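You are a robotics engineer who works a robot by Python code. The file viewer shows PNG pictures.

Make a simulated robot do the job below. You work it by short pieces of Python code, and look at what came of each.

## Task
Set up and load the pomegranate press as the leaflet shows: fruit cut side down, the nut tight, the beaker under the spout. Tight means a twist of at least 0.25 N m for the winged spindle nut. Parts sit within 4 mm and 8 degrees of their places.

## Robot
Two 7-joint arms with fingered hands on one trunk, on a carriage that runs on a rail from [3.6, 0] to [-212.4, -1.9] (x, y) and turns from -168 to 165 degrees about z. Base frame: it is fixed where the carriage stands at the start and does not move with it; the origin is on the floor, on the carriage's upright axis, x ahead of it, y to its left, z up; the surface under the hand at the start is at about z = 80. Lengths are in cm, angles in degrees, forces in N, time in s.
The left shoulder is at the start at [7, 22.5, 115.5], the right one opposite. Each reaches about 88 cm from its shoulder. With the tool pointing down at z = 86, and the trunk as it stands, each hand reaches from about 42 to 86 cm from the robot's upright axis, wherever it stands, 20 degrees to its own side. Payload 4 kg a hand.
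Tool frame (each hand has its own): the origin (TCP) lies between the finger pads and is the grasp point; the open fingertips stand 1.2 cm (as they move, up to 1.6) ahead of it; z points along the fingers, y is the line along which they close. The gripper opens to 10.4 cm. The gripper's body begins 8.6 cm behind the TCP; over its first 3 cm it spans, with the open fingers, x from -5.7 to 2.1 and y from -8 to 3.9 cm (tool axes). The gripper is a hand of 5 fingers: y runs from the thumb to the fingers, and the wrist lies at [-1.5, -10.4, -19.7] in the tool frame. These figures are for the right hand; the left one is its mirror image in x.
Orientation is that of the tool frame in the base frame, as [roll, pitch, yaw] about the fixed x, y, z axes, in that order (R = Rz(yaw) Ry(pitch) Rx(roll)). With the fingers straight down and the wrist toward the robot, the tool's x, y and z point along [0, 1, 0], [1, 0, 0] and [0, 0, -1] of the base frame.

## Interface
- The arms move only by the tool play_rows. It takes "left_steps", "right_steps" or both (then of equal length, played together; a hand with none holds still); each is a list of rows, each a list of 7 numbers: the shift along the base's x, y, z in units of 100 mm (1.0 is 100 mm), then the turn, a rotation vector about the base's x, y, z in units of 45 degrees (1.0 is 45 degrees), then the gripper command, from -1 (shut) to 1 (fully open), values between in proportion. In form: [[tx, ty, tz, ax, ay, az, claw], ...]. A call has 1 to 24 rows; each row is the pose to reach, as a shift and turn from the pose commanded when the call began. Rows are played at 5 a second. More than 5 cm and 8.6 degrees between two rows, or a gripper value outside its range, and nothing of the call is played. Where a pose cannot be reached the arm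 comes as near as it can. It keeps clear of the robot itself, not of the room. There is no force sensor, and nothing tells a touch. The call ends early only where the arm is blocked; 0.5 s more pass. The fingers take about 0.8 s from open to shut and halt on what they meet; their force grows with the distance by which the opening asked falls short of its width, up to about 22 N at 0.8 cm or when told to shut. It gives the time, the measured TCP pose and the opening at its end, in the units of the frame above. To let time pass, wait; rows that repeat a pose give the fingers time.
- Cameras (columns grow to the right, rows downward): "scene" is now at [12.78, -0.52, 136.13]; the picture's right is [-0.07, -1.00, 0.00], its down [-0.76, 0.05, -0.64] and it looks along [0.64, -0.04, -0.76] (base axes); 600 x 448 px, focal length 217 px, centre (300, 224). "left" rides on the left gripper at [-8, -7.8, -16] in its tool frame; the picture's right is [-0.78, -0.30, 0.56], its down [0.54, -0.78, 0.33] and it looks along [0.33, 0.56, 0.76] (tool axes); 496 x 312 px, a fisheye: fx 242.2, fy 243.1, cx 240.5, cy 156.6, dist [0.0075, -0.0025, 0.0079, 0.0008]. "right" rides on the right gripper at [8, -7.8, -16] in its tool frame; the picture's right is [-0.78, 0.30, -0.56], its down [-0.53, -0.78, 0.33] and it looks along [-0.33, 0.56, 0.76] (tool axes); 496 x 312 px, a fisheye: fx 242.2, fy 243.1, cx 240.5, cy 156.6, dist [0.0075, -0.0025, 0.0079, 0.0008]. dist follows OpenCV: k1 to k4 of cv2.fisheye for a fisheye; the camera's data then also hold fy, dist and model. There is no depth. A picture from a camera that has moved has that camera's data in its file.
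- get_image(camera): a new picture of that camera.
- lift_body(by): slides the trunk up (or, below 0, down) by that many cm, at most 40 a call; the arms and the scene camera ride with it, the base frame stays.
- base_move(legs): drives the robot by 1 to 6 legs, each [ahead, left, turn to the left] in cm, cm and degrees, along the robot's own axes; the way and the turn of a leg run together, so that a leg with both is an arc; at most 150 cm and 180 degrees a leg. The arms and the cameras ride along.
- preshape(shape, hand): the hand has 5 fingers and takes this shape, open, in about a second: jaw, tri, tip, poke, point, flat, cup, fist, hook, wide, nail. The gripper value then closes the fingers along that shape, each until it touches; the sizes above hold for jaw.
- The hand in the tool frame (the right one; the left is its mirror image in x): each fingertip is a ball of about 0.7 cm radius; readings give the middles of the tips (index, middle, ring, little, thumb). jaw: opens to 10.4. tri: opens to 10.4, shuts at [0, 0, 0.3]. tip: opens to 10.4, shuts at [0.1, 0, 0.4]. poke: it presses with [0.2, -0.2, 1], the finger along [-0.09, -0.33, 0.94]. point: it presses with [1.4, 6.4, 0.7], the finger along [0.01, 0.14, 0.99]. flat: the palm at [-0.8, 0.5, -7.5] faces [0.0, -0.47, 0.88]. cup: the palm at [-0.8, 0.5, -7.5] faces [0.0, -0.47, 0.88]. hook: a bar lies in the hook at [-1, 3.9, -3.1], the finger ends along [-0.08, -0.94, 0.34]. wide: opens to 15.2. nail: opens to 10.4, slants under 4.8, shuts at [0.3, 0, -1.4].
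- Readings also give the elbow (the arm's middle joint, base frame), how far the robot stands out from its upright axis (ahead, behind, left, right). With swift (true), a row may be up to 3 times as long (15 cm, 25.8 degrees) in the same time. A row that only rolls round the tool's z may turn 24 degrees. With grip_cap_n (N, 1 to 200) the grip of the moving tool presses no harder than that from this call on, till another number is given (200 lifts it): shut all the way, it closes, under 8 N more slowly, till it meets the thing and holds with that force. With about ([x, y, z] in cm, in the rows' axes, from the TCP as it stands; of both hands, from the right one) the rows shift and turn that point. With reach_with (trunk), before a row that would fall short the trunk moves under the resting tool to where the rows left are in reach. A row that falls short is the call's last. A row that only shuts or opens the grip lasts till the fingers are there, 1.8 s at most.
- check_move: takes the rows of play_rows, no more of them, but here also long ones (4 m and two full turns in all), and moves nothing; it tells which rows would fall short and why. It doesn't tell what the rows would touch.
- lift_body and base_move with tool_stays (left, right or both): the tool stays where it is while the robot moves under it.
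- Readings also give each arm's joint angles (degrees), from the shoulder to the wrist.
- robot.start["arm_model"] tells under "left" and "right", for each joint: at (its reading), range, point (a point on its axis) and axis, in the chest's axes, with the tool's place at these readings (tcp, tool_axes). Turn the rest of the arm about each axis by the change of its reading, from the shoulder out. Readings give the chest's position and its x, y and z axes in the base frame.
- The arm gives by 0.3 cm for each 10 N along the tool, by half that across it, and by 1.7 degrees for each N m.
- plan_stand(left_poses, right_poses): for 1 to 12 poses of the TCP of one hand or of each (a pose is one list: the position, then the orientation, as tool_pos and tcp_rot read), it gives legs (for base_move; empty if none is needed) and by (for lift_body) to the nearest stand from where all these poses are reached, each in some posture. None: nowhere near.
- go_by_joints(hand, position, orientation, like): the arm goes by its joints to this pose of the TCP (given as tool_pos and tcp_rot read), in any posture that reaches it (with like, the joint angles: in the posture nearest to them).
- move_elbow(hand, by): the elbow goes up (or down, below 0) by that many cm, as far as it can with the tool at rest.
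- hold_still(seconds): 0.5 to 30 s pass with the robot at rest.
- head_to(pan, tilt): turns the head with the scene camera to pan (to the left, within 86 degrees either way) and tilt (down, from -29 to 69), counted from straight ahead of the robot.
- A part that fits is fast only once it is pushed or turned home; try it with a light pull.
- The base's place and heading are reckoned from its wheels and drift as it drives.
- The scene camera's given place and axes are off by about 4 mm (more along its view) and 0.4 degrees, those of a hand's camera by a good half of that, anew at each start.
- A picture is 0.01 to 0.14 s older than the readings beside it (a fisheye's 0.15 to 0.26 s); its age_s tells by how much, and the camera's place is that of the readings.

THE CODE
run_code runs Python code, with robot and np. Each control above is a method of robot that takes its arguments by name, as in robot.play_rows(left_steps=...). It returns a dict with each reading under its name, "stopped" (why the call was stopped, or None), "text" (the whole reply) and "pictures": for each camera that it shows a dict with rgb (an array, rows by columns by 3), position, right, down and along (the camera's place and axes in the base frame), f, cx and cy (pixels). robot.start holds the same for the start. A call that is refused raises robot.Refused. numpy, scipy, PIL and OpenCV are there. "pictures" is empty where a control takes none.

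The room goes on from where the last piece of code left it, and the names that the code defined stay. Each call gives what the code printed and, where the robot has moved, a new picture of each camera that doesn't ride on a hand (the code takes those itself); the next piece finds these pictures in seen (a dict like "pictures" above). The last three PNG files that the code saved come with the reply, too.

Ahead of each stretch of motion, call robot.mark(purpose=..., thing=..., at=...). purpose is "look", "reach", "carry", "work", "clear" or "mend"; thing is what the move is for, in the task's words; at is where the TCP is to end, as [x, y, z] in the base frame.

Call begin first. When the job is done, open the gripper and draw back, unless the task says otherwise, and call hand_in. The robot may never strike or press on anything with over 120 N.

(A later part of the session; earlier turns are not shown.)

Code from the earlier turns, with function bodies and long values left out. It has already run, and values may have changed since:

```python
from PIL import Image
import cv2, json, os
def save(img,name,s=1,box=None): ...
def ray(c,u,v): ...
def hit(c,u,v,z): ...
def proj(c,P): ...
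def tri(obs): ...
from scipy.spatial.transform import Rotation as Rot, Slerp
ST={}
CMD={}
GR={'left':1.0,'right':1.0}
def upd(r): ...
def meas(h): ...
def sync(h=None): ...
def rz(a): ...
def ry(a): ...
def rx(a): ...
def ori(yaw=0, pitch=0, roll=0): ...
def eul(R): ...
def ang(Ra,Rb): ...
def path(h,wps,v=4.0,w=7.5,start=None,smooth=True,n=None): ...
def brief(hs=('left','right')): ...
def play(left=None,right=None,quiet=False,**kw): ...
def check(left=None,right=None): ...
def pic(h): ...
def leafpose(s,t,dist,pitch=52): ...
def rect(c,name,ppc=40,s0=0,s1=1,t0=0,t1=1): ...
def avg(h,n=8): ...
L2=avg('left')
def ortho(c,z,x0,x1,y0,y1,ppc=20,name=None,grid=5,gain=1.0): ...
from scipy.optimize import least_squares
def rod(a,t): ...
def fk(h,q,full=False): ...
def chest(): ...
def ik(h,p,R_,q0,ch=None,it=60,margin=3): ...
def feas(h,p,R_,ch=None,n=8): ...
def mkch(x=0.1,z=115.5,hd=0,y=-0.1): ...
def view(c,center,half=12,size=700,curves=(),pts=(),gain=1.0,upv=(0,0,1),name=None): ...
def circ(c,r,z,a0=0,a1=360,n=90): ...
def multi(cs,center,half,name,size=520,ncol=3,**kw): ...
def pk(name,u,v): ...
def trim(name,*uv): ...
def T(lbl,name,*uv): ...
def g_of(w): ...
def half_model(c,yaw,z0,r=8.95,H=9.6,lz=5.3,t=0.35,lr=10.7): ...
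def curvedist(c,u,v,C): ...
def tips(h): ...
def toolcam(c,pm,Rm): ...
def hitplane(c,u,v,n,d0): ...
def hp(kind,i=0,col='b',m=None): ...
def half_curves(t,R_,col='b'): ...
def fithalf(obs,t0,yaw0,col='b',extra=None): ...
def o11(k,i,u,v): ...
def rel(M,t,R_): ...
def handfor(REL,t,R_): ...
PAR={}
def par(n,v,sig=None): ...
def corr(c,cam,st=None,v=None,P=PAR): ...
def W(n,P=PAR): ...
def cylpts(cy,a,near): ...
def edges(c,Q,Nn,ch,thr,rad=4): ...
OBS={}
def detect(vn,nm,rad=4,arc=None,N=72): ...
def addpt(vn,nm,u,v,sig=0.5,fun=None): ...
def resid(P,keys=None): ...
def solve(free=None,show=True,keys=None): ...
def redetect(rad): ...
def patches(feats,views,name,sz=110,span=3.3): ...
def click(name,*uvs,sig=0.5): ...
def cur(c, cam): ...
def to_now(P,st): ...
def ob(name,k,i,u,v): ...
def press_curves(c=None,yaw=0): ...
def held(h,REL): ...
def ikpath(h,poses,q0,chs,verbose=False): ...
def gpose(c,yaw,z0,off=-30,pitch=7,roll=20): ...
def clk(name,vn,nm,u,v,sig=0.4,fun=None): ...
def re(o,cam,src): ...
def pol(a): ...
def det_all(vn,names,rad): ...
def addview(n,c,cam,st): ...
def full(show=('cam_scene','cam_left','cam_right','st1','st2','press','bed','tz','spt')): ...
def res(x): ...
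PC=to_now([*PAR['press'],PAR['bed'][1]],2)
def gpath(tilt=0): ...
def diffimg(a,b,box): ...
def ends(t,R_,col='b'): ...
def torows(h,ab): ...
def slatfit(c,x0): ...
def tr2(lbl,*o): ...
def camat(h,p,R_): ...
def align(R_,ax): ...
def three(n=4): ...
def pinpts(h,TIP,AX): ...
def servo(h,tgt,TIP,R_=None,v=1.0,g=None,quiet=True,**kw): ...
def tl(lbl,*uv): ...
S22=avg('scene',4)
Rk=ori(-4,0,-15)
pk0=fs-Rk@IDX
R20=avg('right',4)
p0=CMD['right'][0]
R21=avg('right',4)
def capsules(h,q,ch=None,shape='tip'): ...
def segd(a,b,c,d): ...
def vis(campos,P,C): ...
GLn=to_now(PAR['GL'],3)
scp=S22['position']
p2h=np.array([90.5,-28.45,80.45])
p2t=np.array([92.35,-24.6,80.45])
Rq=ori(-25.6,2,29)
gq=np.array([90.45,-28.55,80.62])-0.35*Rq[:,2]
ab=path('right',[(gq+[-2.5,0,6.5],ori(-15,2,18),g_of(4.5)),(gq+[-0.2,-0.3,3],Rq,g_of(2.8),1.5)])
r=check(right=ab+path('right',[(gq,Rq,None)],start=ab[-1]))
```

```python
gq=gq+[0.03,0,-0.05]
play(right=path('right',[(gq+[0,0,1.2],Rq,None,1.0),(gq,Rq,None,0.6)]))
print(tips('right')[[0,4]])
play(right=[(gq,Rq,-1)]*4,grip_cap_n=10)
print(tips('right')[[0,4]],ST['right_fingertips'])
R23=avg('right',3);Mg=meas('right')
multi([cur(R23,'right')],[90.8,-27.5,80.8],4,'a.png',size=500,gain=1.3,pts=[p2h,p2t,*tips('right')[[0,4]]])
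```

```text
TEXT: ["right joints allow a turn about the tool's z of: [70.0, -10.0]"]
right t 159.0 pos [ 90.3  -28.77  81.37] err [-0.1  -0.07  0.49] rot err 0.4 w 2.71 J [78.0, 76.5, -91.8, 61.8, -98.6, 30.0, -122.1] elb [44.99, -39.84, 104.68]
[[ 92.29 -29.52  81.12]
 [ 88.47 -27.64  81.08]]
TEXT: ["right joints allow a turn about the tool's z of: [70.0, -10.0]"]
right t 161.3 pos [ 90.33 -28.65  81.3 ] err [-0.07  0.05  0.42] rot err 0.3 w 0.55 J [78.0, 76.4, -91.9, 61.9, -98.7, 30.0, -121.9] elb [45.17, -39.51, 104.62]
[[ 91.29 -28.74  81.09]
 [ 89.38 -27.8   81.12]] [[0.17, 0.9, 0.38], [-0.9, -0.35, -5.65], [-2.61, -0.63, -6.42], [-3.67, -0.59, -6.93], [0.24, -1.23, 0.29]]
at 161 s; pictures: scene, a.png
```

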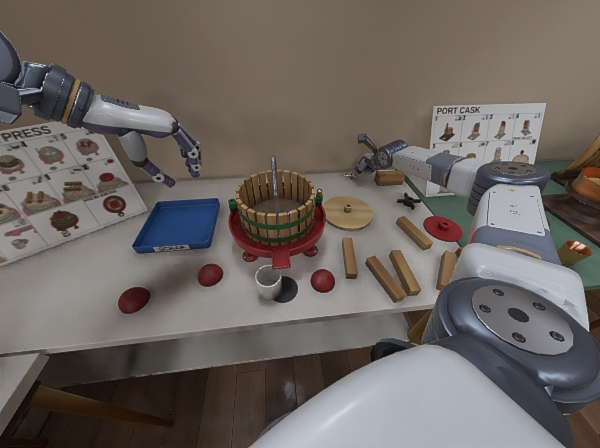

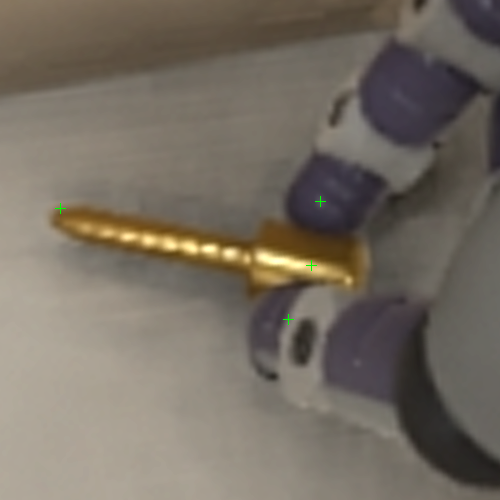

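```python
robot.mark(purpose='carry',thing='second pin',at=[59.2,13,97])
play(right=path('right',[(gq+[-0.1,0,1.6],Rq,None,0.4)]))
print(ST['right_fingertips'])
R24=avg('right',3);Mg2=meas('right')
tcA=toolcam(cur(R23,'right'),*Mg);tcB=toolcam(cur(R24,'right'),*Mg2)
multi([tcA,tcB],[1,0,1],4,'a.png',size=450,gain=1.3,upv=(0,1,0))
```

```text
TEXT: ["right joints allow a turn about the tool's z of: [70.0, -10.0]"]
right t 162.9 pos [ 90.36 -28.72  82.44] err [ 0.06 -0.02 -0.04] rot err 0.3 w 0.49 J [79.3, 77.1, -91.0, 62.6, -99.3, 32.2, -122.3] elb [44.74, -39.95, 104.73]
[[0.12, 0.99, 0.49], [-0.82, -0.26, -5.66], [-2.47, -0.52, -6.44], [-3.65, -0.59, -6.98], [0.25, -1.39, 0.29]]
at 163 s; pictures: scene, a.png
```

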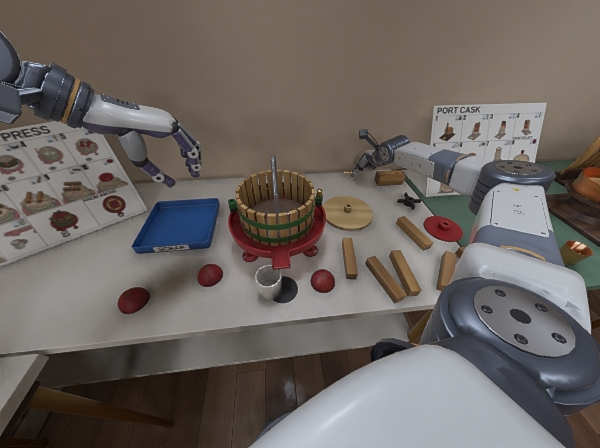

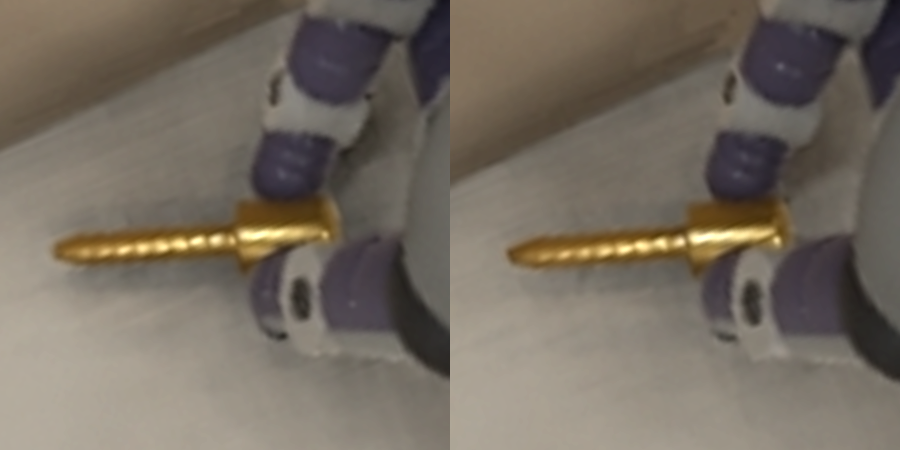

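```python
cR=cur(R23,'right')
o1=pk('a.png',53,250);o2=pk('a.png',238,237);o3=pk('a.png',338,232)
w1=hit(cR,o1[1],o1[2],80.45);w2=hit(cR,o2[1],o2[2],80.45);print(w1,w2,np.linalg.norm(w1-w2))
TIP=Mg[1].T@(w1-Mg[0]);AX=Mg[1].T@((w1-w2)/np.linalg.norm(w1-w2));print(TIP,AX)
play(right=path('right',[(np.array([88,-27.5,86.5]),Rq,None,1.5),(np.array([82,-22,91.]),ori(-18,2,15),None,2.5)]))
r=robot.lift_body(by=10);upd(r);sync();print(ST['chest position'])
Rins=align(ori(18,0,-61),AX)
pr=GLn+[0,0,3.2]-Rins@TIP;print(pr,eul(Rins))
abR=path('right',[(np.array([75,-3,106.]),ori(-3,0,-15),None),(np.array([67,14,107.]),ori(12,0,-45),None),(pr+[0,1,1.5],Rins,None),(pr,Rins,None,1.0)],v=3,w=6)
pl=np.array([50,50,110.]);Rl=ori(-25,5,0)
abL=path('left',[(pl,Rl,None)],v=3.5)
r=check(left=abL,right=abR+path('right',[(pr-[0,0,6.5],Rins,None)],start=abR[-1]))
oR=ikpath('right',[(a[0],a[1]) for a in abR],ST['right_joint angles'],[chest()]*len(abR))
print([round(vis(PC+[0,0,9],PC+[0,0,17.8],capsules('right',q[:7])),1) for q in oR]);print(oR[-1])
```

```text
[ 92.24 -24.45  80.45] [ 90.83 -27.58  80.45] 3.4313675013473777
[ 3.61 -0.13  2.99] [ 0.87 -0.02  0.49]
TEXT: ["right joints allow a turn about the tool's z of: [120.0, -30.0]"]
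right t 164.7 pos [ 81.99 -22.08  90.98] err [-0.01 -0.08 -0.02] rot err 0.1 w 0.58 J [89.2, 82.6, -84.5, 89.4, -116.5, 62.0, -115.2] elb [42.78, -42.06, 106.74]
[3.33, -0.01, 116.34]
[ 58.93  13.92 103.21] [177.06  60.8  105.43]
20 rows: every row is in reach
left fingertips at the last pose, as now bent (base frame): [[51.5, 48.6, 109.9], [52.2, 50.2, 109.9], [53.0, 51.7, 110.3], [53.7, 53.0, 111.5], [47.9, 51.0, 109.6]]
right fingertips at the last pose, as now bent (base frame): [[59.8, 14.0, 96.4], [57.0, 18.2, 100.2], [56.8, 18.0, 102.0], [56.8, 17.8, 103.3], [57.5, 13.4, 96.3]]
[np.float64(22.5), np.float64(20.0), np.float64(18.0), np.float64(16.4), np.float64(15.5), np.float64(13.8), np.float64(12.1), np.float64(10.3), np.float64(9.2), np.float64(9.0), np.float64(9.6), np.float64(10.4), np.float64(11.6), np.float64(11.4), np.float64(10.8), np.float64(10.9), np.float64(10.6), np.float64(10.0)]
[ 116.23    3.12 -126.64   93.03 -106.74  109.22 -111.18    0.01]
at 166 s; pictures: scene
```

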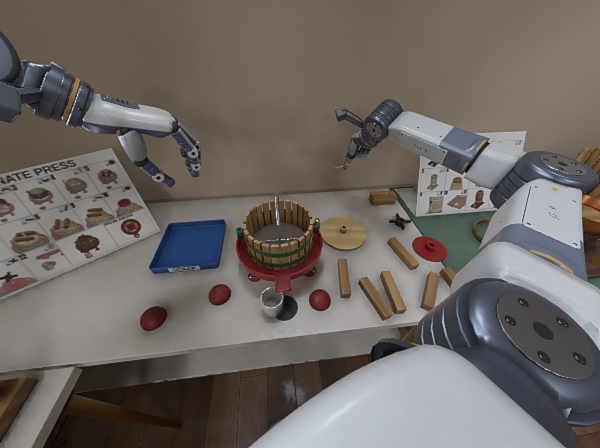

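```python
play(left=abL,right=abR);print(ST['right_fingertips'])
cs=three();t,a=pinpts('right',TIP,AX);print(t,a)
multi(cs,GLn+[0,0,3.5],5.5,'a.png',size=600,gain=1.3,pts=[t,t-3.43*a,GLn])
```

```text
TEXT: ["left joints allow a turn about the tool's z of: [60.0, -180.0]", "right joints allow a turn about the tool's z of: [40.0, -60.0]"]
left t 170.4 pos [ 49.78  50.08 110.19] err [-0.22  0.08  0.19] rot err 0.5 w 2.72 J [81.5, 40.0, -51.4, 75.7, 90.7, -81.3, -22.7] elb [11.32, 53.85, 113.52]
right t 170.4 pos [ 58.89  14.01 103.14] err [-0.04  0.09 -0.07] rot err 0.3 w 0.55 J [112.3, 5.5, -121.9, 93.0, -111.8, 113.7, -112.8] elb [48.65, -1.92, 128.37]
[[0.09, 0.88, 0.46], [-0.81, -0.27, -5.66], [-2.47, -0.52, -6.44], [-3.73, -0.53, -6.86], [0.25, -1.39, 0.29]]
[59.15 13.18 98.53] [ 0. -0. -1.]
at 170 s; pictures: scene, a.png
```

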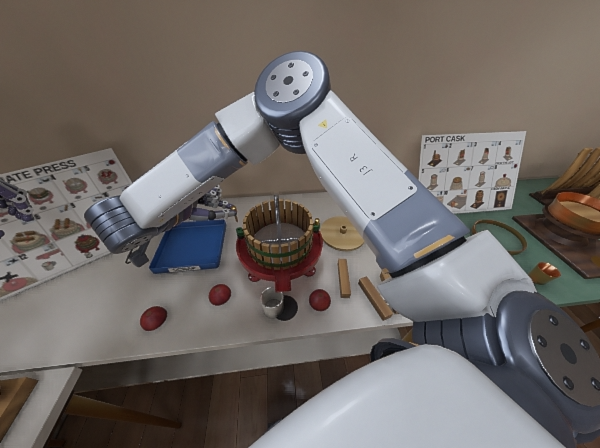

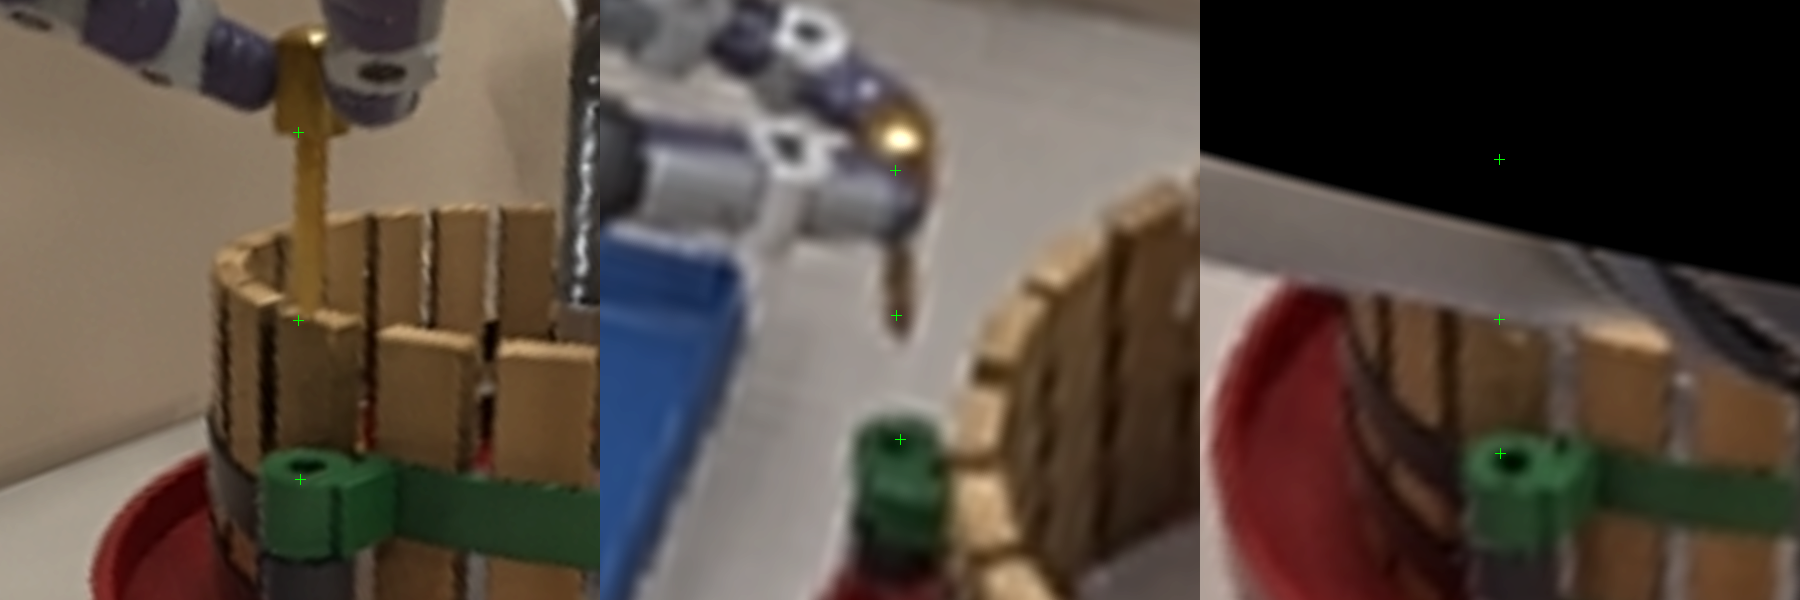

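```python
hole=tr2('hole',pk('a.png',309,467),pk('a.png',895,441))
tr2('hole3',pk('a.png',309,467),pk('a.png',895,441),pk('a.png',1512,461))
tp=tr2('tip',pk('a.png',309,320),pk('a.png',900,343))
tr2('head top',pk('a.png',310,30),pk('a.png',902,125))
tr2('shoulder',pk('a.png',311,134),pk('a.png',901,205))
view(cs[0],[59.1,13.1,99],2.0,500,gain=1.6,name='b.png');
```

```text
hole [58.89 13.12 95.67] 0.6
hole3 [58.87 13.18 95.59] 1.6
tip [58.85 13.04 98.41] 2.1
head top [ 58.81  13.03 103.54] 2.6
shoulder [ 58.79  13.03 101.77] 2.5
at 170 s; pictures: b.png
```

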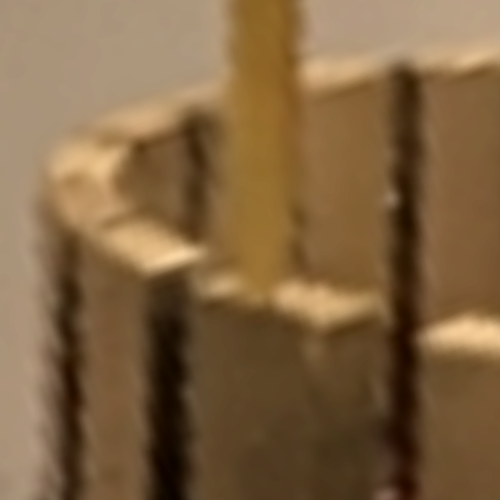

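```python
M=meas('right');TIP=M[1].T@(np.array([58.85,13.04,98.35])-M[0])
servo('right',np.array([58.89,13.12,95.95]),TIP,v=0.8)
cs=three(3)[:2];t,a=pinpts('right',TIP,AX)
multi(cs,[58.9,13.1,97],3.5,'a.png',size=500,gain=1.4)
```

```text
TEXT: ["right joints allow a turn about the tool's z of: [40.0, -60.0]"]
point [58.83 13.2  96.1 ] to target [ 0.06 -0.08 -0.15] cmd err [-0.09  0.17  0.08] rot 0.17
at 172 s; pictures: scene, a.png
```

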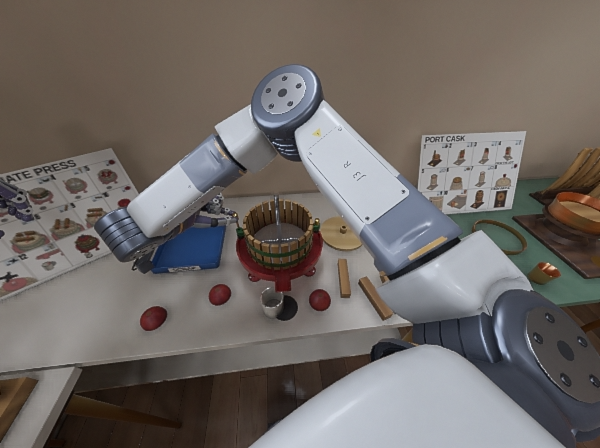

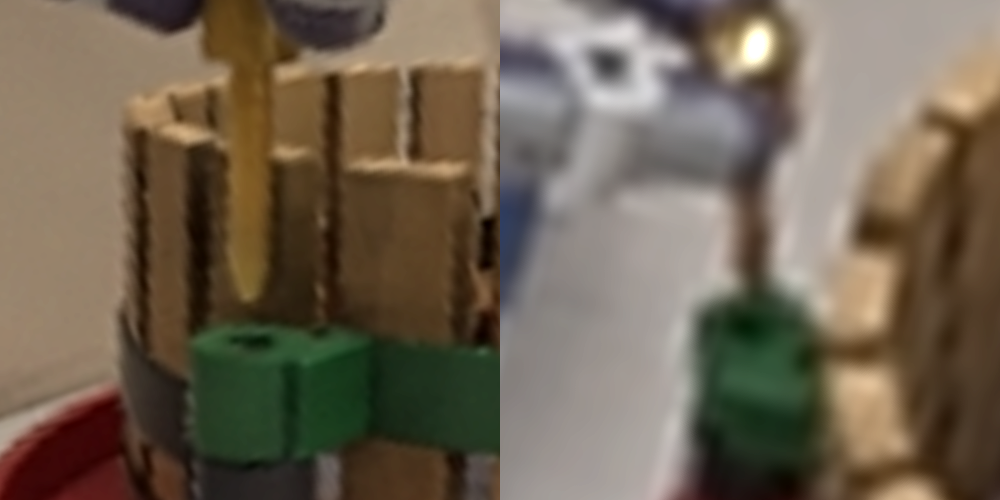

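```python
robot.mark(purpose='work',thing='second pin',at=[58.9,14,96.5])
p0,Rc=CMD['right']
play(right=path('right',[(p0+[0,0,-2.6],Rc,None,0.38)]))
e=meas('right')[0]-CMD['right'][0];c1=three(2)[:2]
if e[2]<0.35:
    play(right=path('right',[(p0+[0,0,-4.3],Rc,None,0.35)]))
print(ST['right_fingertips'])
c2=three(3)[:2]
multi([c1[0],c2[0],c2[1]],[58.9,13.1,95.5],3.8,'a.png',size=500,gain=1.4)
```

```text
TEXT: ["right joints allow a turn about the tool's z of: [40.0, -60.0]"]
right t 173.3 pos [58.89 13.92 98.28] err [-0.08 -0.08  0.07] rot err 0.2 w 0.52 J [107.3, 4.0, -124.6, 91.5, -113.7, 111.9, -109.0] elb [49.46, -0.37, 125.36]
TEXT: ["right joints allow a turn about the tool's z of: [40.0, -60.0]"]
right t 174.8 pos [58.84 14.19 96.63] err [-0.13  0.19  0.12] rot err 0.3 w 0.69 J [105.4, 3.2, -125.5, 90.6, -114.4, 111.3, -107.8] elb [49.4, 0.06, 124.11]
[[0.26, 0.52, 0.26], [-0.8, -0.3, -5.75], [-2.47, -0.52, -6.44], [-3.73, -0.53, -6.86], [0.08, -1.08, 0.36]]
at 175 s; pictures: scene, a.png
```

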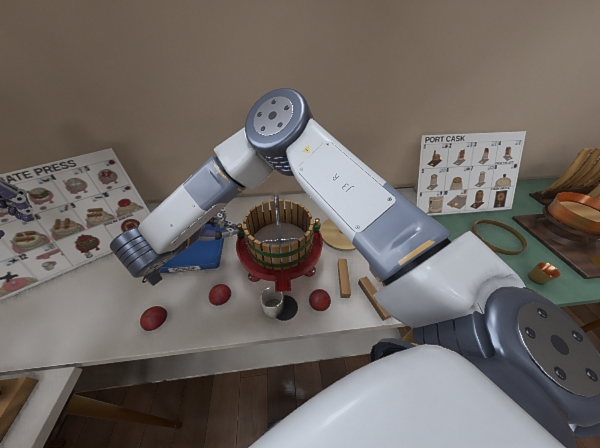

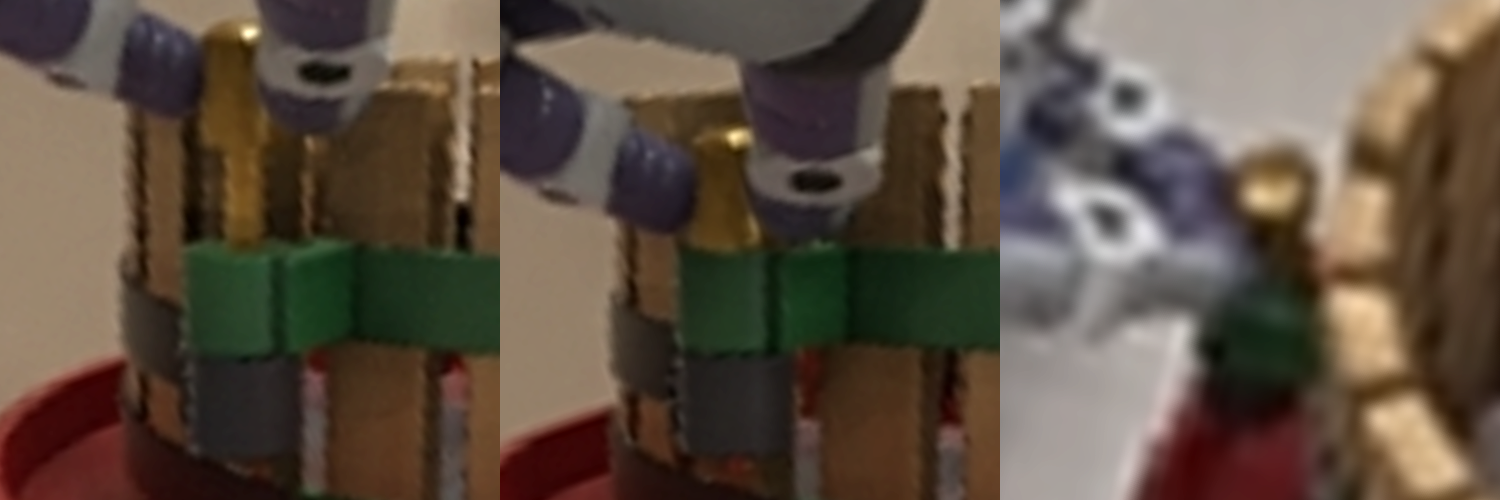

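```python
pz=CMD['right'][0]+[0,0,0.1]
play(right=[(pz,Rc,g_of(2.6))],grip_cap_n=3,quiet=True)
I2=np.array([0.1,2.0,0.4])
top=np.array([58.85,13.15,97.45])
pa=top+[0,0,1.5]-Rc@I2+[0,0.1,0]
play(right=path('right',[(pz+[0,0.3,1.6],Rc,None,0.9),(pz+[-0.3,0.2,2.9],Rc,None,0.9),(pa+[0,0,0.3],Rc,None,0.9)]),grip_cap_n=200)
print(ST['right_fingertips'],tips('right')[[0,4]])
c2=three(3)[:2]
multi(c2,[58.9,13.1,97],3.8,'a.png',size=500,gain=1.4,pts=[top,tips('right')[0]])
```

```text
TEXT: ["right joints allow a turn about the tool's z of: [40.0, -60.0]"]
TEXT: ["right joints allow a turn about the tool's z of: [40.0, -60.0]"]
right t 177.4 pos [56.86 12.86 99.43] err [ 0.01 -0.06 -0.05] rot err 0.2 w 2.74 J [109.3, 4.9, -123.2, 96.9, -111.3, 114.5, -106.1] elb [49.38, -1.23, 126.95]
[[0.01, 2.02, 0.46], [-0.87, -0.39, -4.73], [-2.55, -0.69, -5.62], [-3.61, -0.83, -6.21], [-0.01, -2.11, 0.28]] [[58.91 13.11 99.24]
 [54.93 11.97 99.25]]
at 177 s; pictures: scene, a.png
```

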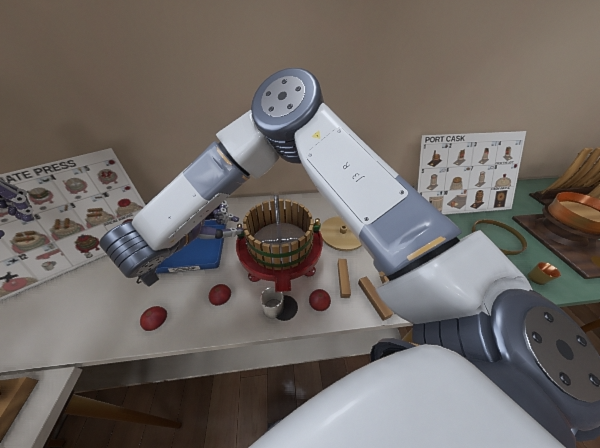

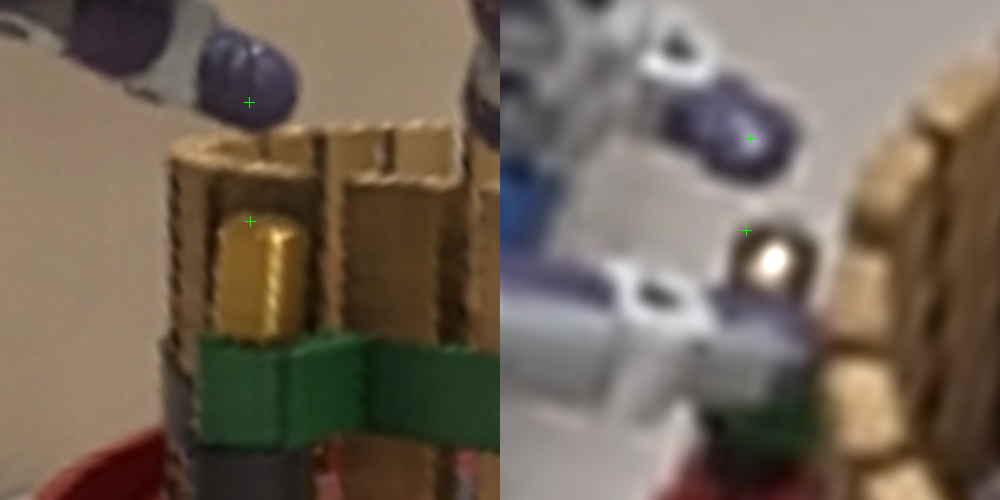

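```python
top=tr2('top',pk('a.png',265,222),pk('a.png',775,245))
I2=np.array(ST['right_fingertips'][0])+[-0.25,0,0]
Rp=Rot.from_rotvec(np.radians(10)*pol(18+90)).as_matrix()@Rc
pa=top+[0,0.08,1.3]-Rp@I2;pb=pa-[0,0,1.45]
print('thumb',pa+Rp@np.array(ST['right_fingertips'][4]))
ab=path('right',[(pa,Rp,None,1),(pb,Rp,None,0.35)],w=5)
r=check(right=ab)
if 'every row' in r['text']:
    play(right=ab);print(ST['right_fingertips'],tips('right')[[0,4]])
    c2=three(3)[:2]
    robot.mark(purpose='clear',thing='second pin',at=[62,16,106])
    play(right=path('right',[(pa+[0,0.3,1],Rp,None,1.2),(pa+[2,3,6],ori(10,-5,-48),None,2.5)]))
    c3=three(3)[:2]
    multi([c2[0],c3[0],c3[1]],[58.9,13.1,96.5],3.8,'a.png',size=450,gain=1.4)
```

```text
top [58.87 12.73 97.34] 0.9
thumb [54.88 11.8  99.14]
7 rows: every row is in reach
right fingertips at the last pose, as now bent (base frame): [[58.7, 13.0, 97.0], [55.6, 16.3, 100.6], [55.6, 16.3, 102.5], [55.7, 16.2, 103.8], [54.8, 11.9, 97.7]]
TEXT: ["right joints allow a turn about the tool's z of: [40.0, -50.0]"]
right t 179.2 pos [56.6  12.9  98.43] err [-0.21  0.21  0.93] rot err 1.6 w 2.58 J [107.8, 5.6, -122.2, 93.7, -108.4, 112.1, -113.5] elb [49.69, -1.32, 125.86]
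[[0.01, 2.02, 0.46], [-0.87, -0.39, -4.73], [-2.55, -0.69, -5.62], [-3.61, -0.83, -6.21], [-0.01, -2.11, 0.28]] [[58.6  13.13 97.95]
 [54.67 12.01 98.57]]
TEXT: ["right joints allow a turn about the tool's z of: [50.0, -60.0]"]
right t 180.7 pos [ 58.82  15.76 104.78] err [ 0.01  0.07 -0.17] rot err 0.3 w 2.74 J [115.1, 7.2, -117.7, 84.5, -100.5, 109.0, -113.1] elb [48.88, -2.69, 129.69]
at 181 s; pictures: scene, a.png
```

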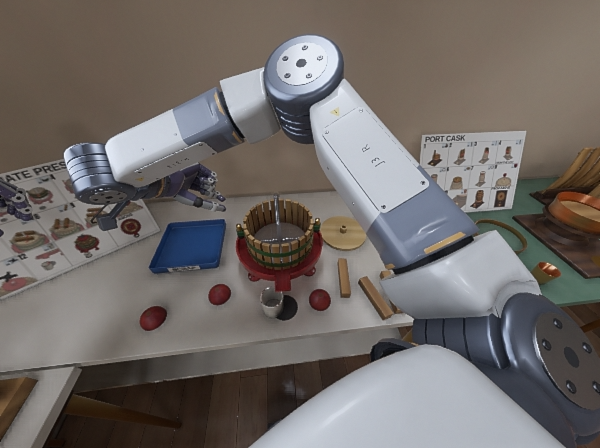

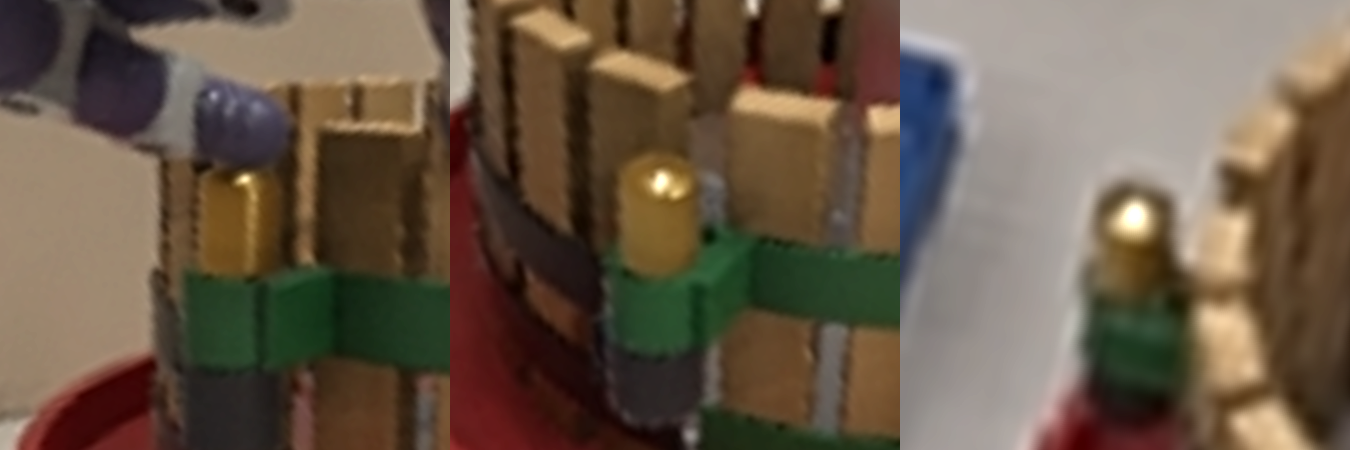

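```python
def leafpic(c,s0,s1,t0,t1,ppc,gain=1.8):
    return np.clip(rect(c,'tmp_.png',ppc,s0,s1,t0,t1).astype(float)*gain,0,255).astype(np.uint8)
top_=leafpic(L2,0.755,0.925,0.015,0.265,130)
p5=leafpic(L2,0.81,0.97,0.57,0.80,130)
os.remove('tmp_.png')
Image.fromarray(top_).save('a.png');Image.fromarray(p5).save('b.png');print(top_.shape,p5.shape)
```

```text
(1003, 944, 3) (923, 888, 3)
at 181 s; pictures: a.png, b.png
```

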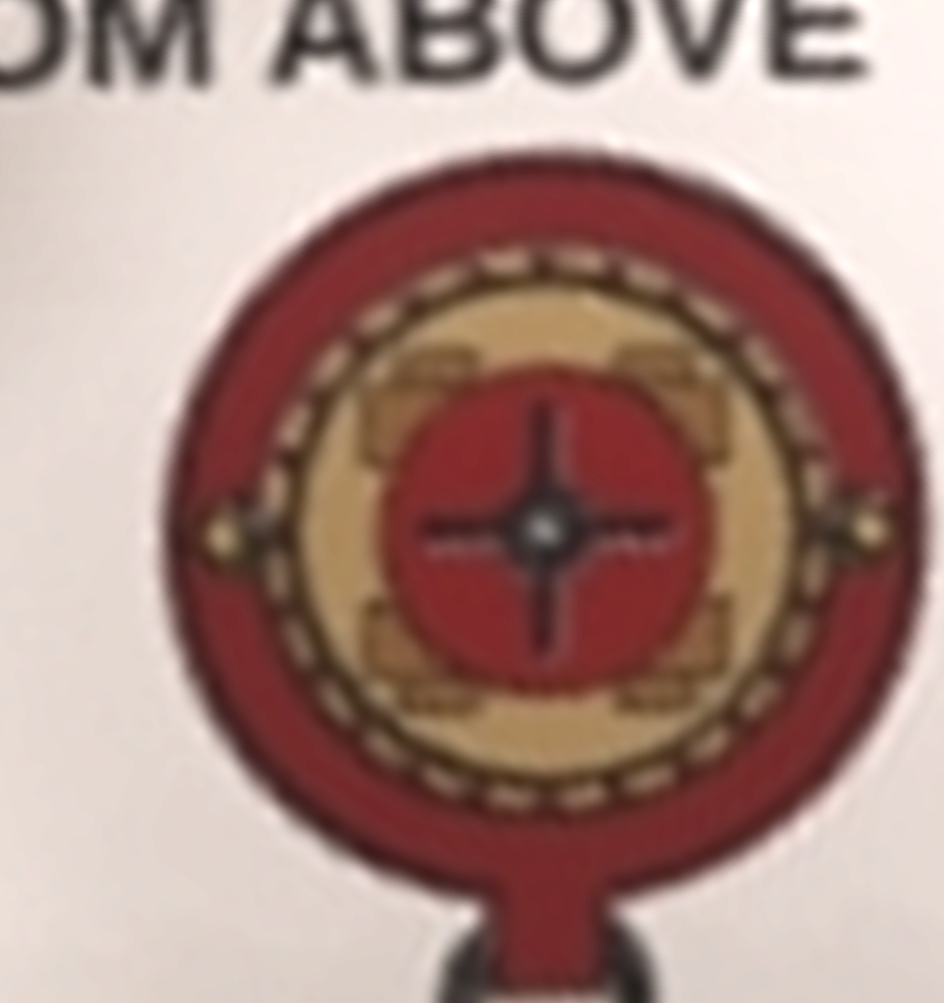

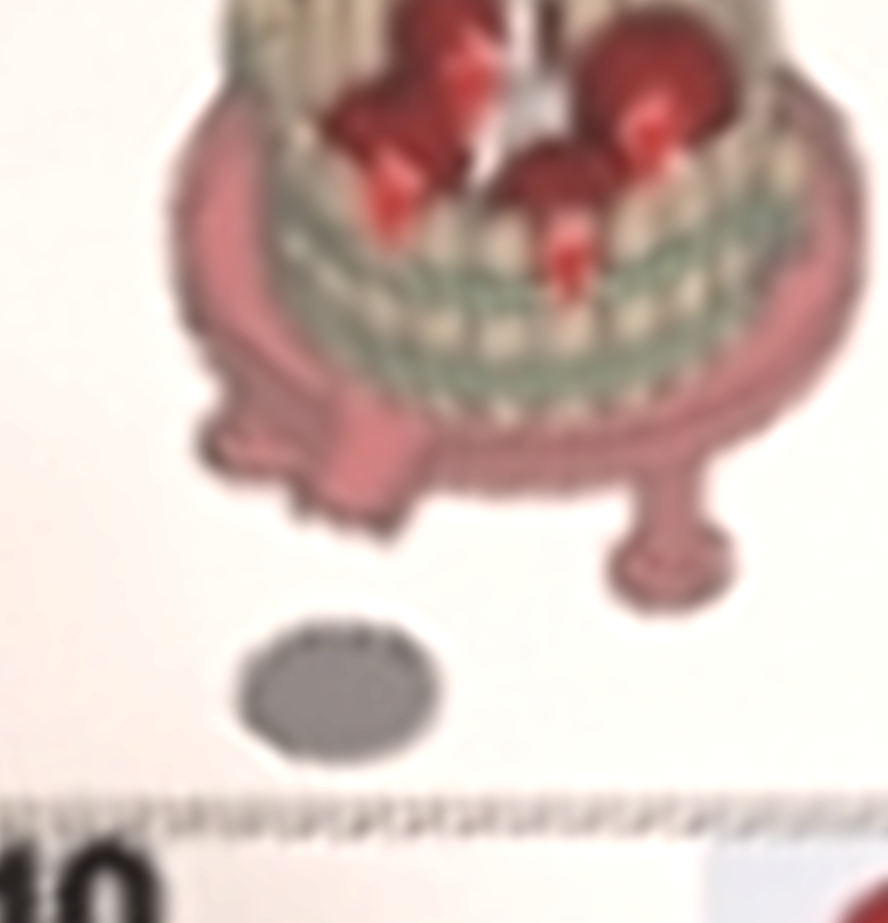

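```python
def fruitfit(cams,x0,show=True):
    """dome silhouette fit: centre xy, radius, height of sphere centre"""
    x=np.array(x0,float);obs=[]
    def sil(c,x,a):
        C=np.array([x[0],x[1],x[3]]);d=C-c['position'];D=np.linalg.norm(d);d=d/D
        e1=np.cross(d,[0,0,1.]);e1/=np.linalg.norm(e1);e2=np.cross(e1,d)
        r=x[2];P=C-d*r*r/D+r*np.sqrt(1-r*r/D/D)*(np.cos(a)[:,None]*e1+np.sin(a)[:,None]*e2)
        h=np.cross([0,0,1.],e1);B=np.array([x[0],x[1],x[4]])+r*(np.cos(a)[:,None]*e1+np.sin(a)[:,None]*h)
        return np.where((np.sin(a)>0)[:,None],P,B)
    a=np.radians(np.arange(5,360,10.))
    for rad in(7,3):
        obs=[]
        for c in cams:
            Q=proj(c,sil(c,x,a));Nn=Q-Q.mean(0);Nn/=np.linalg.norm(Nn,axis=1)[:,None]
            q,ok=edges(c,Q,Nn,[1,-1,0],5,rad);obs.append((c,a[ok],q[ok],Nn[ok]))
        f=lambda x:np.r_[np.concatenate([((proj(c,sil(c,x,aa))-q)*Nn).sum(1) for c,aa,q,Nn in obs]),(x[4]-x0[4])*8,(x[3]-x0[3])*1.0,(x[2]-x0[2])*1.0]
        s=least_squares(f,x,loss='cauchy',f_scale=0.5);x=s.x
    if show: print('fruit',x,[len(o[1]) for o in obs],round(float(np.median(np.abs(s.fun))),2))
    return x
F1=fruitfit([W('L0'),W('R0'),W('S13'),W('S22')],[43.8,-7.3,2.85,79.9,79.85])
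F2=fruitfit([W('L0'),W('L22'),W('R2'),W('S22')],[48.3,20.5,2.85,79.9,79.85])
F3=fruitfit([W('L22'),W('R2'),W('S22')],[43.3,36.6,2.85,79.9,79.85])
Rf=ori(-30,0,-10)
ab=path('right',[(np.array([54,13,112.]),ori(0,0,-30),None),(np.array([47,0,110.]),ori(-15,0,-15),None),(np.array([45,-8,98.]),Rf,g_of(7.5))],v=3.5)
robot.mark(purpose='reach',thing='pomegranate half',at=[F1[0],F1[1],81.2])
r=check(right=ab)
if 'every row' in r['text']:
    play(right=ab)
    r=robot.base_move(legs=[[0,0,-29.5]],tool_stays='both');upd(r);print(r['stopped'],ST['robot x, y, heading'])
    r=robot.head_to(pan=0,tilt=48);upd(r);brief();sync()
    print(ST['right_fingertips'])
```

```text
fruit [44.14 -7.65  2.92 79.93 79.96] [36, 36, 36, 36] 0.14
fruit [48.66 20.3   2.94 80.06 80.05] [36, 36, 36, 36] 0.12
fruit [43.72 36.33  2.96 80.06 80.05] [36, 31, 36] 0.22
12 rows: right hand would fall short: row 11, 12 (row 11: joint 4 at its end (1 is at the shoulder); short by 0.6 cm and 1.0 degrees; the last pose is in reach with the trunk moved by -10.0 cm; with reach_with the robot looks for a place from which the rows are in reach)
right fingertips at the last pose, as now bent (base frame): [[46.6, -9.0, 97.6], [44.5, -7.8, 102.8], [43.5, -8.9, 103.9], [42.9, -9.7, 104.7], [43.0, -6.9, 97.7]]
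at 181 s; pictures: scene
```

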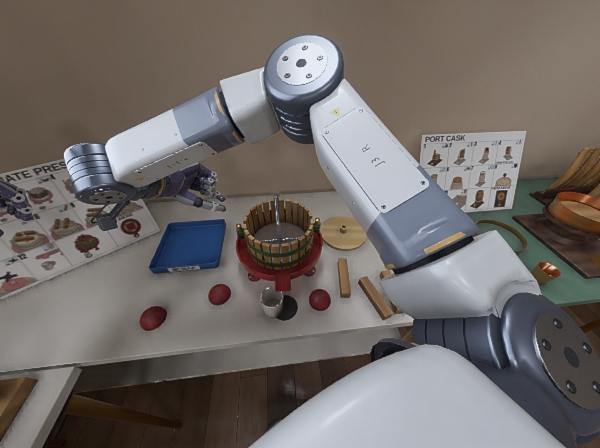

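```python
ab=path('right',[(np.array([54,13,111.]),ori(0,0,-30),None),(np.array([50,2,110.]),ori(-20,0,-15),g_of(7.5))],v=3.5)
r=check(right=ab)
if 'every row' in r['text']:
    play(right=ab)
    r=robot.base_move(legs=[[0,0,-29.5]],tool_stays='both');upd(r);print(r['stopped'],ST['robot x, y, heading'])
    r=robot.head_to(pan=0,tilt=48);upd(r);brief();sync()
    print(ST['right_fingertips'])
    par('st4',PAR['st3'],[.3,.3,.4])
    S23=avg('scene',4);L29=avg('left',4);R25=avg('right',4)
    addview('S23',S23,'scene',4);addview('L29',L29,'left',4);addview('R25',R25,'right',4)
    for rad in(5,2.5):
        det_all('S23','disc coaster plate',rad);det_all('R25','disc',rad);det_all('L29','coaster',rad)
        solve(free=['st4','v_S23','v_R25','v_L29'],keys=[k for k in OBS if k[0] in('S23','L29','R25')])
    p=meas('right')[0]
    multi([cur(S23,'scene'),cur(L29,'left')],p+[-2,0,7],11,'a.png',size=700,gain=1.3,pts=tips('right'))
```

```text
7 rows: every row is in reach
right fingertips at the last pose, as now bent (base frame): [[51.7, 1.3, 109.6], [49.6, 2.5, 114.8], [48.9, 1.4, 116.1], [48.4, 0.5, 116.9], [47.9, 2.7, 109.7]]
TEXT: ["right joints allow a turn about the tool's z of: [260.0, -100.0]"]
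right t 182.7 pos [ 49.9    1.94 110.01] err [-0.1  -0.06  0.01] rot err 0.3 w 7.29 J [142.7, 32.4, -122.9, 122.9, -77.2, 101.0, -63.0] elb [45.24, -21.38, 139.15]
None [3.63, -0.35, -0.3]
left t 188.7 pos [ 50.2   49.6  110.14] err [ 0.2  -0.4   0.14] rot err 0.6 w 2.72 J [63.8, 95.4, -44.2, 97.4, 110.1, -69.8, -21.6] elb [9.74, 56.25, 118.7]
right t 188.7 pos [ 49.94   1.51 109.96] err [-0.06 -0.49 -0.04] rot err 0.5 w 7.3 J [132.8, 1.0, -109.8, 98.6, -80.6, 93.2, -77.9] elb [35.39, -21.21, 138.86]
[[0.02, 4.35, 0.46], [-0.87, -0.39, -4.73], [-2.55, -0.69, -5.62], [-3.61, -0.83, -6.21], [-0.03, -4.46, 0.32]]
st4 [0.02 0.02 0.06] +- [0.08 0.12 0.1 ]
st4 [0.01 0.   0.06] +- [0.08 0.12 0.1 ]
at 189 s; pictures: scene, a.png
```

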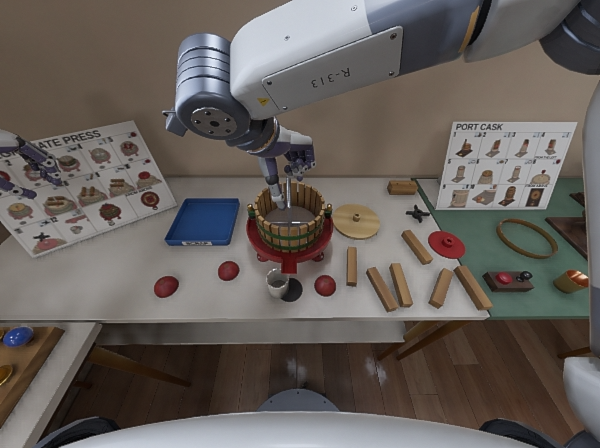

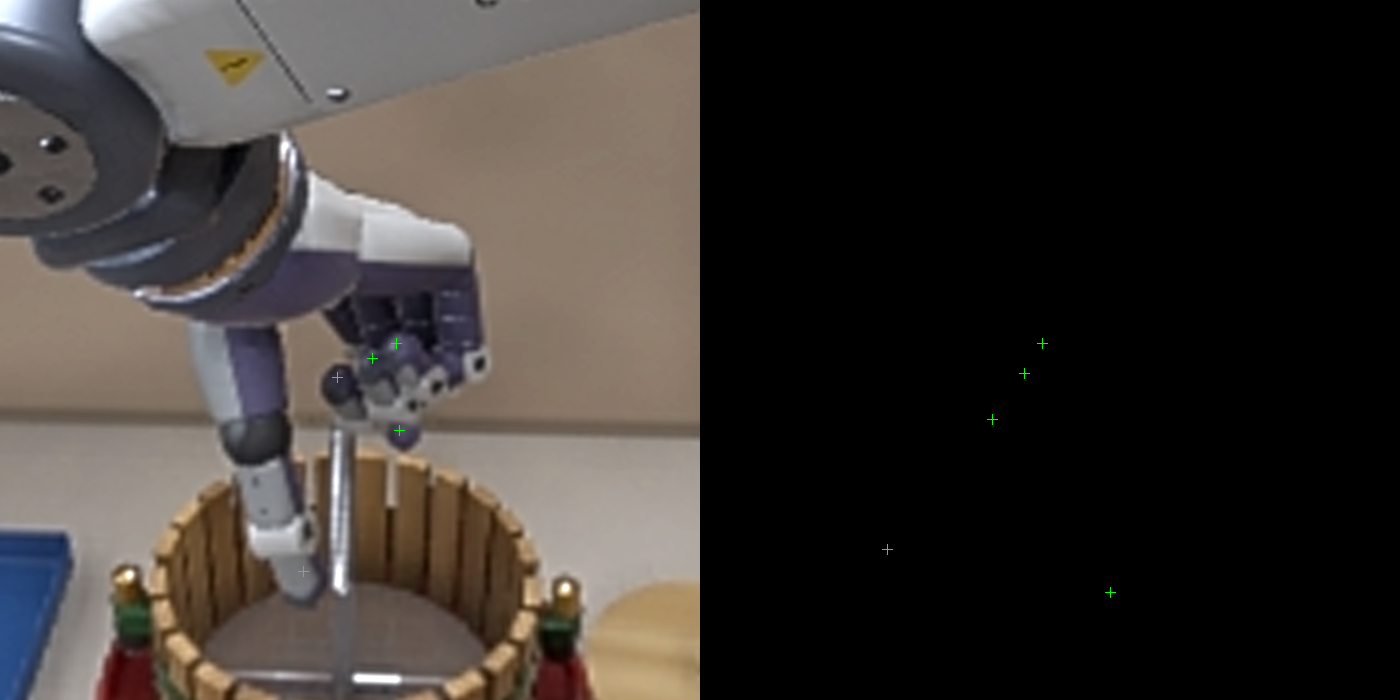

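```python
def handmodel(w):
    ty=w/2+0.65
    seg=[([0.8,1.8,-7.9],[0.3,2.3+0.5*ty,-3.4],1.05,.9),([0.3,2.3+0.5*ty,-3.4],[0.1,0.4+0.9*ty,-1.3],.9,.8),([0.1,0.4+0.9*ty,-1.3],[0.05,ty,.4],.8,.7),
     ([0,-ty,.3],[0,-1.3-0.75*ty,-1.9],.8,.95),([0,-1.3-0.75*ty,-1.9],[-.1,-3.5-0.3*ty,-4.8],.95,1.15),([-.1,-3.5-0.3*ty,-4.8],[-.1,-3.8-0.15*ty,-7.2],1.15,1.5),([-.1,-3.8-0.15*ty,-7.2],[-.3,-4.2,-10.5],1.5,1.5),
     ([-1,2.3,-7.9],[-1,2.9,-2.9],1.05,.9),([-2.9,1.8,-8.3],[-2.8,2.5,-3.4],1.05,.9),([-4.75,.6,-8.9],[-4.3,1.6,-4.4],1.05,.85),([-4.3,1.6,-4.4],[-3.9,-.3,-4.9],.85,.75),([-3.9,-.3,-4.9],[-3.65,-.8,-6.3],.75,.7),
     ([-4.7,.6,-9.3],[-4.2,-3.3,-12.3],1.1,1.1),([-1.5,-4.7,-12.2],[-1.5,-7,-15],3.6,3.8),([0.6,1.6,-8.8],[0,-3,-11.5],1.5,1.7),([-1.5,-10.4,-19.7],[-1.5,-10.4,-19.7],5.5,5.5),([8,-7.8,-17],[8,-7.8,-17],2.6,2.6)]
    P=[];r=[];nm=[]
    for i,(a,b,ra,rb) in enumerate(seg):
        for s in np.linspace(0,1,5): P.append(np.array(a)*(1-s)+np.array(b)*s);r.append(ra*(1-s)+rb*s);nm.append(i)
    return np.array(P),np.array(r),np.array(nm)
def clear_basket(Pw,r,zt=97.7):
    rad=np.hypot(Pw[:,0],Pw[:,1]);z=Pw[:,2]
    dr=np.maximum(np.abs(rad-9.0)-0.4,0);dz=np.maximum(z-zt,0);wall=np.hypot(dr,dz)-r
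    sp=np.hypot(np.maximum(rad-0.55,0),np.maximum(z-106.2,0))-r
    return wall,sp
HMd=handmodel(6.1)
def evalp(x,lift,rf=5.1):
    R_=ori(-90+x[0],x[1],x[2]);cen=np.array([rf,0,88.95+1.15+lift]);p=cen-0.35*R_[:,2]
    return clear_basket(p+HMd[0]@R_.T,HMd[1])
from scipy.optimize import minimize
for lift in(0,0.8,1.5,2.5):
  for rf in(5.1,5.3):
    s=minimize(lambda x:-min(v.min() for v in evalp(x,lift,rf))+0.004*abs(x[1]),[0,-3,-8],method='Nelder-Mead',options=dict(initial_simplex=[[0,-3,-8],[8,-3,-8],[0,-8,-8],[0,-3,-12]]))
    w_,s_=evalp(s.x,lift,rf);print(lift,rf,s.x.round(1),'wall %.2f seg %d spindle %.2f seg %d'%(w_.min(),HMd[2][w_.argmin()],s_.min(),HMd[2][s_.argmin()]))
```

```text
0 5.1 [ 0.3 -5.7 -6.6] wall 0.25 seg 0 spindle 0.25 seg 12
0 5.3 [ 0.1 -5.8 -5.4] wall 0.23 seg 0 spindle 0.23 seg 12
0.8 5.1 [-11.1 -13.1  -7.3] wall 0.39 seg 0 spindle 0.39 seg 12
0.8 5.3 [-11.9 -14.2  -6.1] wall 0.35 seg 0 spindle 0.35 seg 12
1.5 5.1 [ -7.5 -10.4  -7.2] wall 0.39 seg 5 spindle 0.39 seg 12
1.5 5.3 [-5.2 -9.2 -5.9] wall 0.34 seg 5 spindle 0.34 seg 12
2.5 5.1 [ -9.1 -11.2  -7.6] wall 0.46 seg 4 spindle 0.46 seg 12
2.5 5.3 [-4.6 -7.6 -6.5] wall 0.37 seg 0 spindle 0.37 seg 12
at 189 s; pictures: none, as the robot has not moved
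```

```python
PC=to_now([*PAR['press'],PAR['bed'][1]],4);print(PC)
def basket_clear(h,ab,w=6.1,fruit=None):
    P,r,nm=handmodel(w);P=P*([1,1,1] if h=='right' else [-1,1,1]);out=[]
    for p,R_,g in ab:
        Pw=p+P@R_.T-[PC[0],PC[1],0];a,b=clear_basket(Pw,r)
        rad=np.hypot(Pw[:,0],Pw[:,1]);pan=np.hypot(np.maximum(rad-12.7,0),np.maximum(np.abs(Pw[:,2]-88.8)-1.2,0))-r
        out.append((round(float(a.min()),1),round(float(b.min()),1),round(float(pan[rad>9].min()),1)))
    return out
def fruit_grasp(h,F,hd):
    R_=ori(hd,-5.7,-6.6 if h=='right' else 6.6)
    return np.array([F[0],F[1],79.85+1.25])-0.35*R_[:,2],R_
F1n=to_now([*F1[:2],0],4)
g1,Rf=fruit_grasp('right',F1n,10)
ab=path('right',[(np.array([44,-6,101.]),ori(5,-5,-8),g_of(7.6)),(g1+[-0.3,0,6],Rf,None)],v=3.5)
dn=path('right',[(g1,Rf,None,1.5)],start=ab[-1])
print(basket_clear('right',ab+dn,7.6))
r=check(right=ab+dn)
if 'every row' in r['text']:
    play(right=ab)
    R26=avg('right',3)
    Fm=fruitfit([cur(R26,'right'),cur(S23,'scene')],[*F1n[:2],2.94,80,80]);print(F1n)
    multi([cur(R26,'right')],[*F1n[:2],82],7,'a.png',size=500,gain=1.3,curves=[circ(F1n,2.94,80)])
```

```text
[59.01  2.32 88.29]
[(8.8, 6.2, 16.9), (6.4, 7.3, 14.1), (4.4, 9.1, 11.7), (3.8, 11.1, 9.3), (3.1, 11.3, 6.0), (2.7, 11.6, 2.7), (3.0, 11.8, 0.6), (3.2, 12.0, -0.0), (3.2, 12.0, -0.1), (3.1, 12.0, -0.2), (3.1, 11.9, 0.1), (3.0, 11.9, 0.4), (3.0, 11.8, 0.7)]
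13 rows: every row is in reach
right fingertips at the last pose, as now bent (base frame): [[48.4, -6.9, 80.6], [44.2, -8.0, 86.2], [44.3, -9.5, 87.3], [44.5, -10.6, 88.0], [39.7, -8.4, 81.5]]
TEXT: ["right joints allow a turn about the tool's z of: [290.0, -50.0]"]
right t 190.8 pos [43.92 -7.59 87.43] err [ 0.07  0.06 -0.02] rot err 0.3 w 7.47 J [111.0, 21.9, -127.9, 133.0, -128.5, 68.8, -70.8] elb [40.28, -34.28, 126.27]
fruit [44.1  -7.57  2.9  80.23 80.02] [36, 36] 0.25
[44.12 -7.7   0.  ]
at 191 s; pictures: scene, a.png
```

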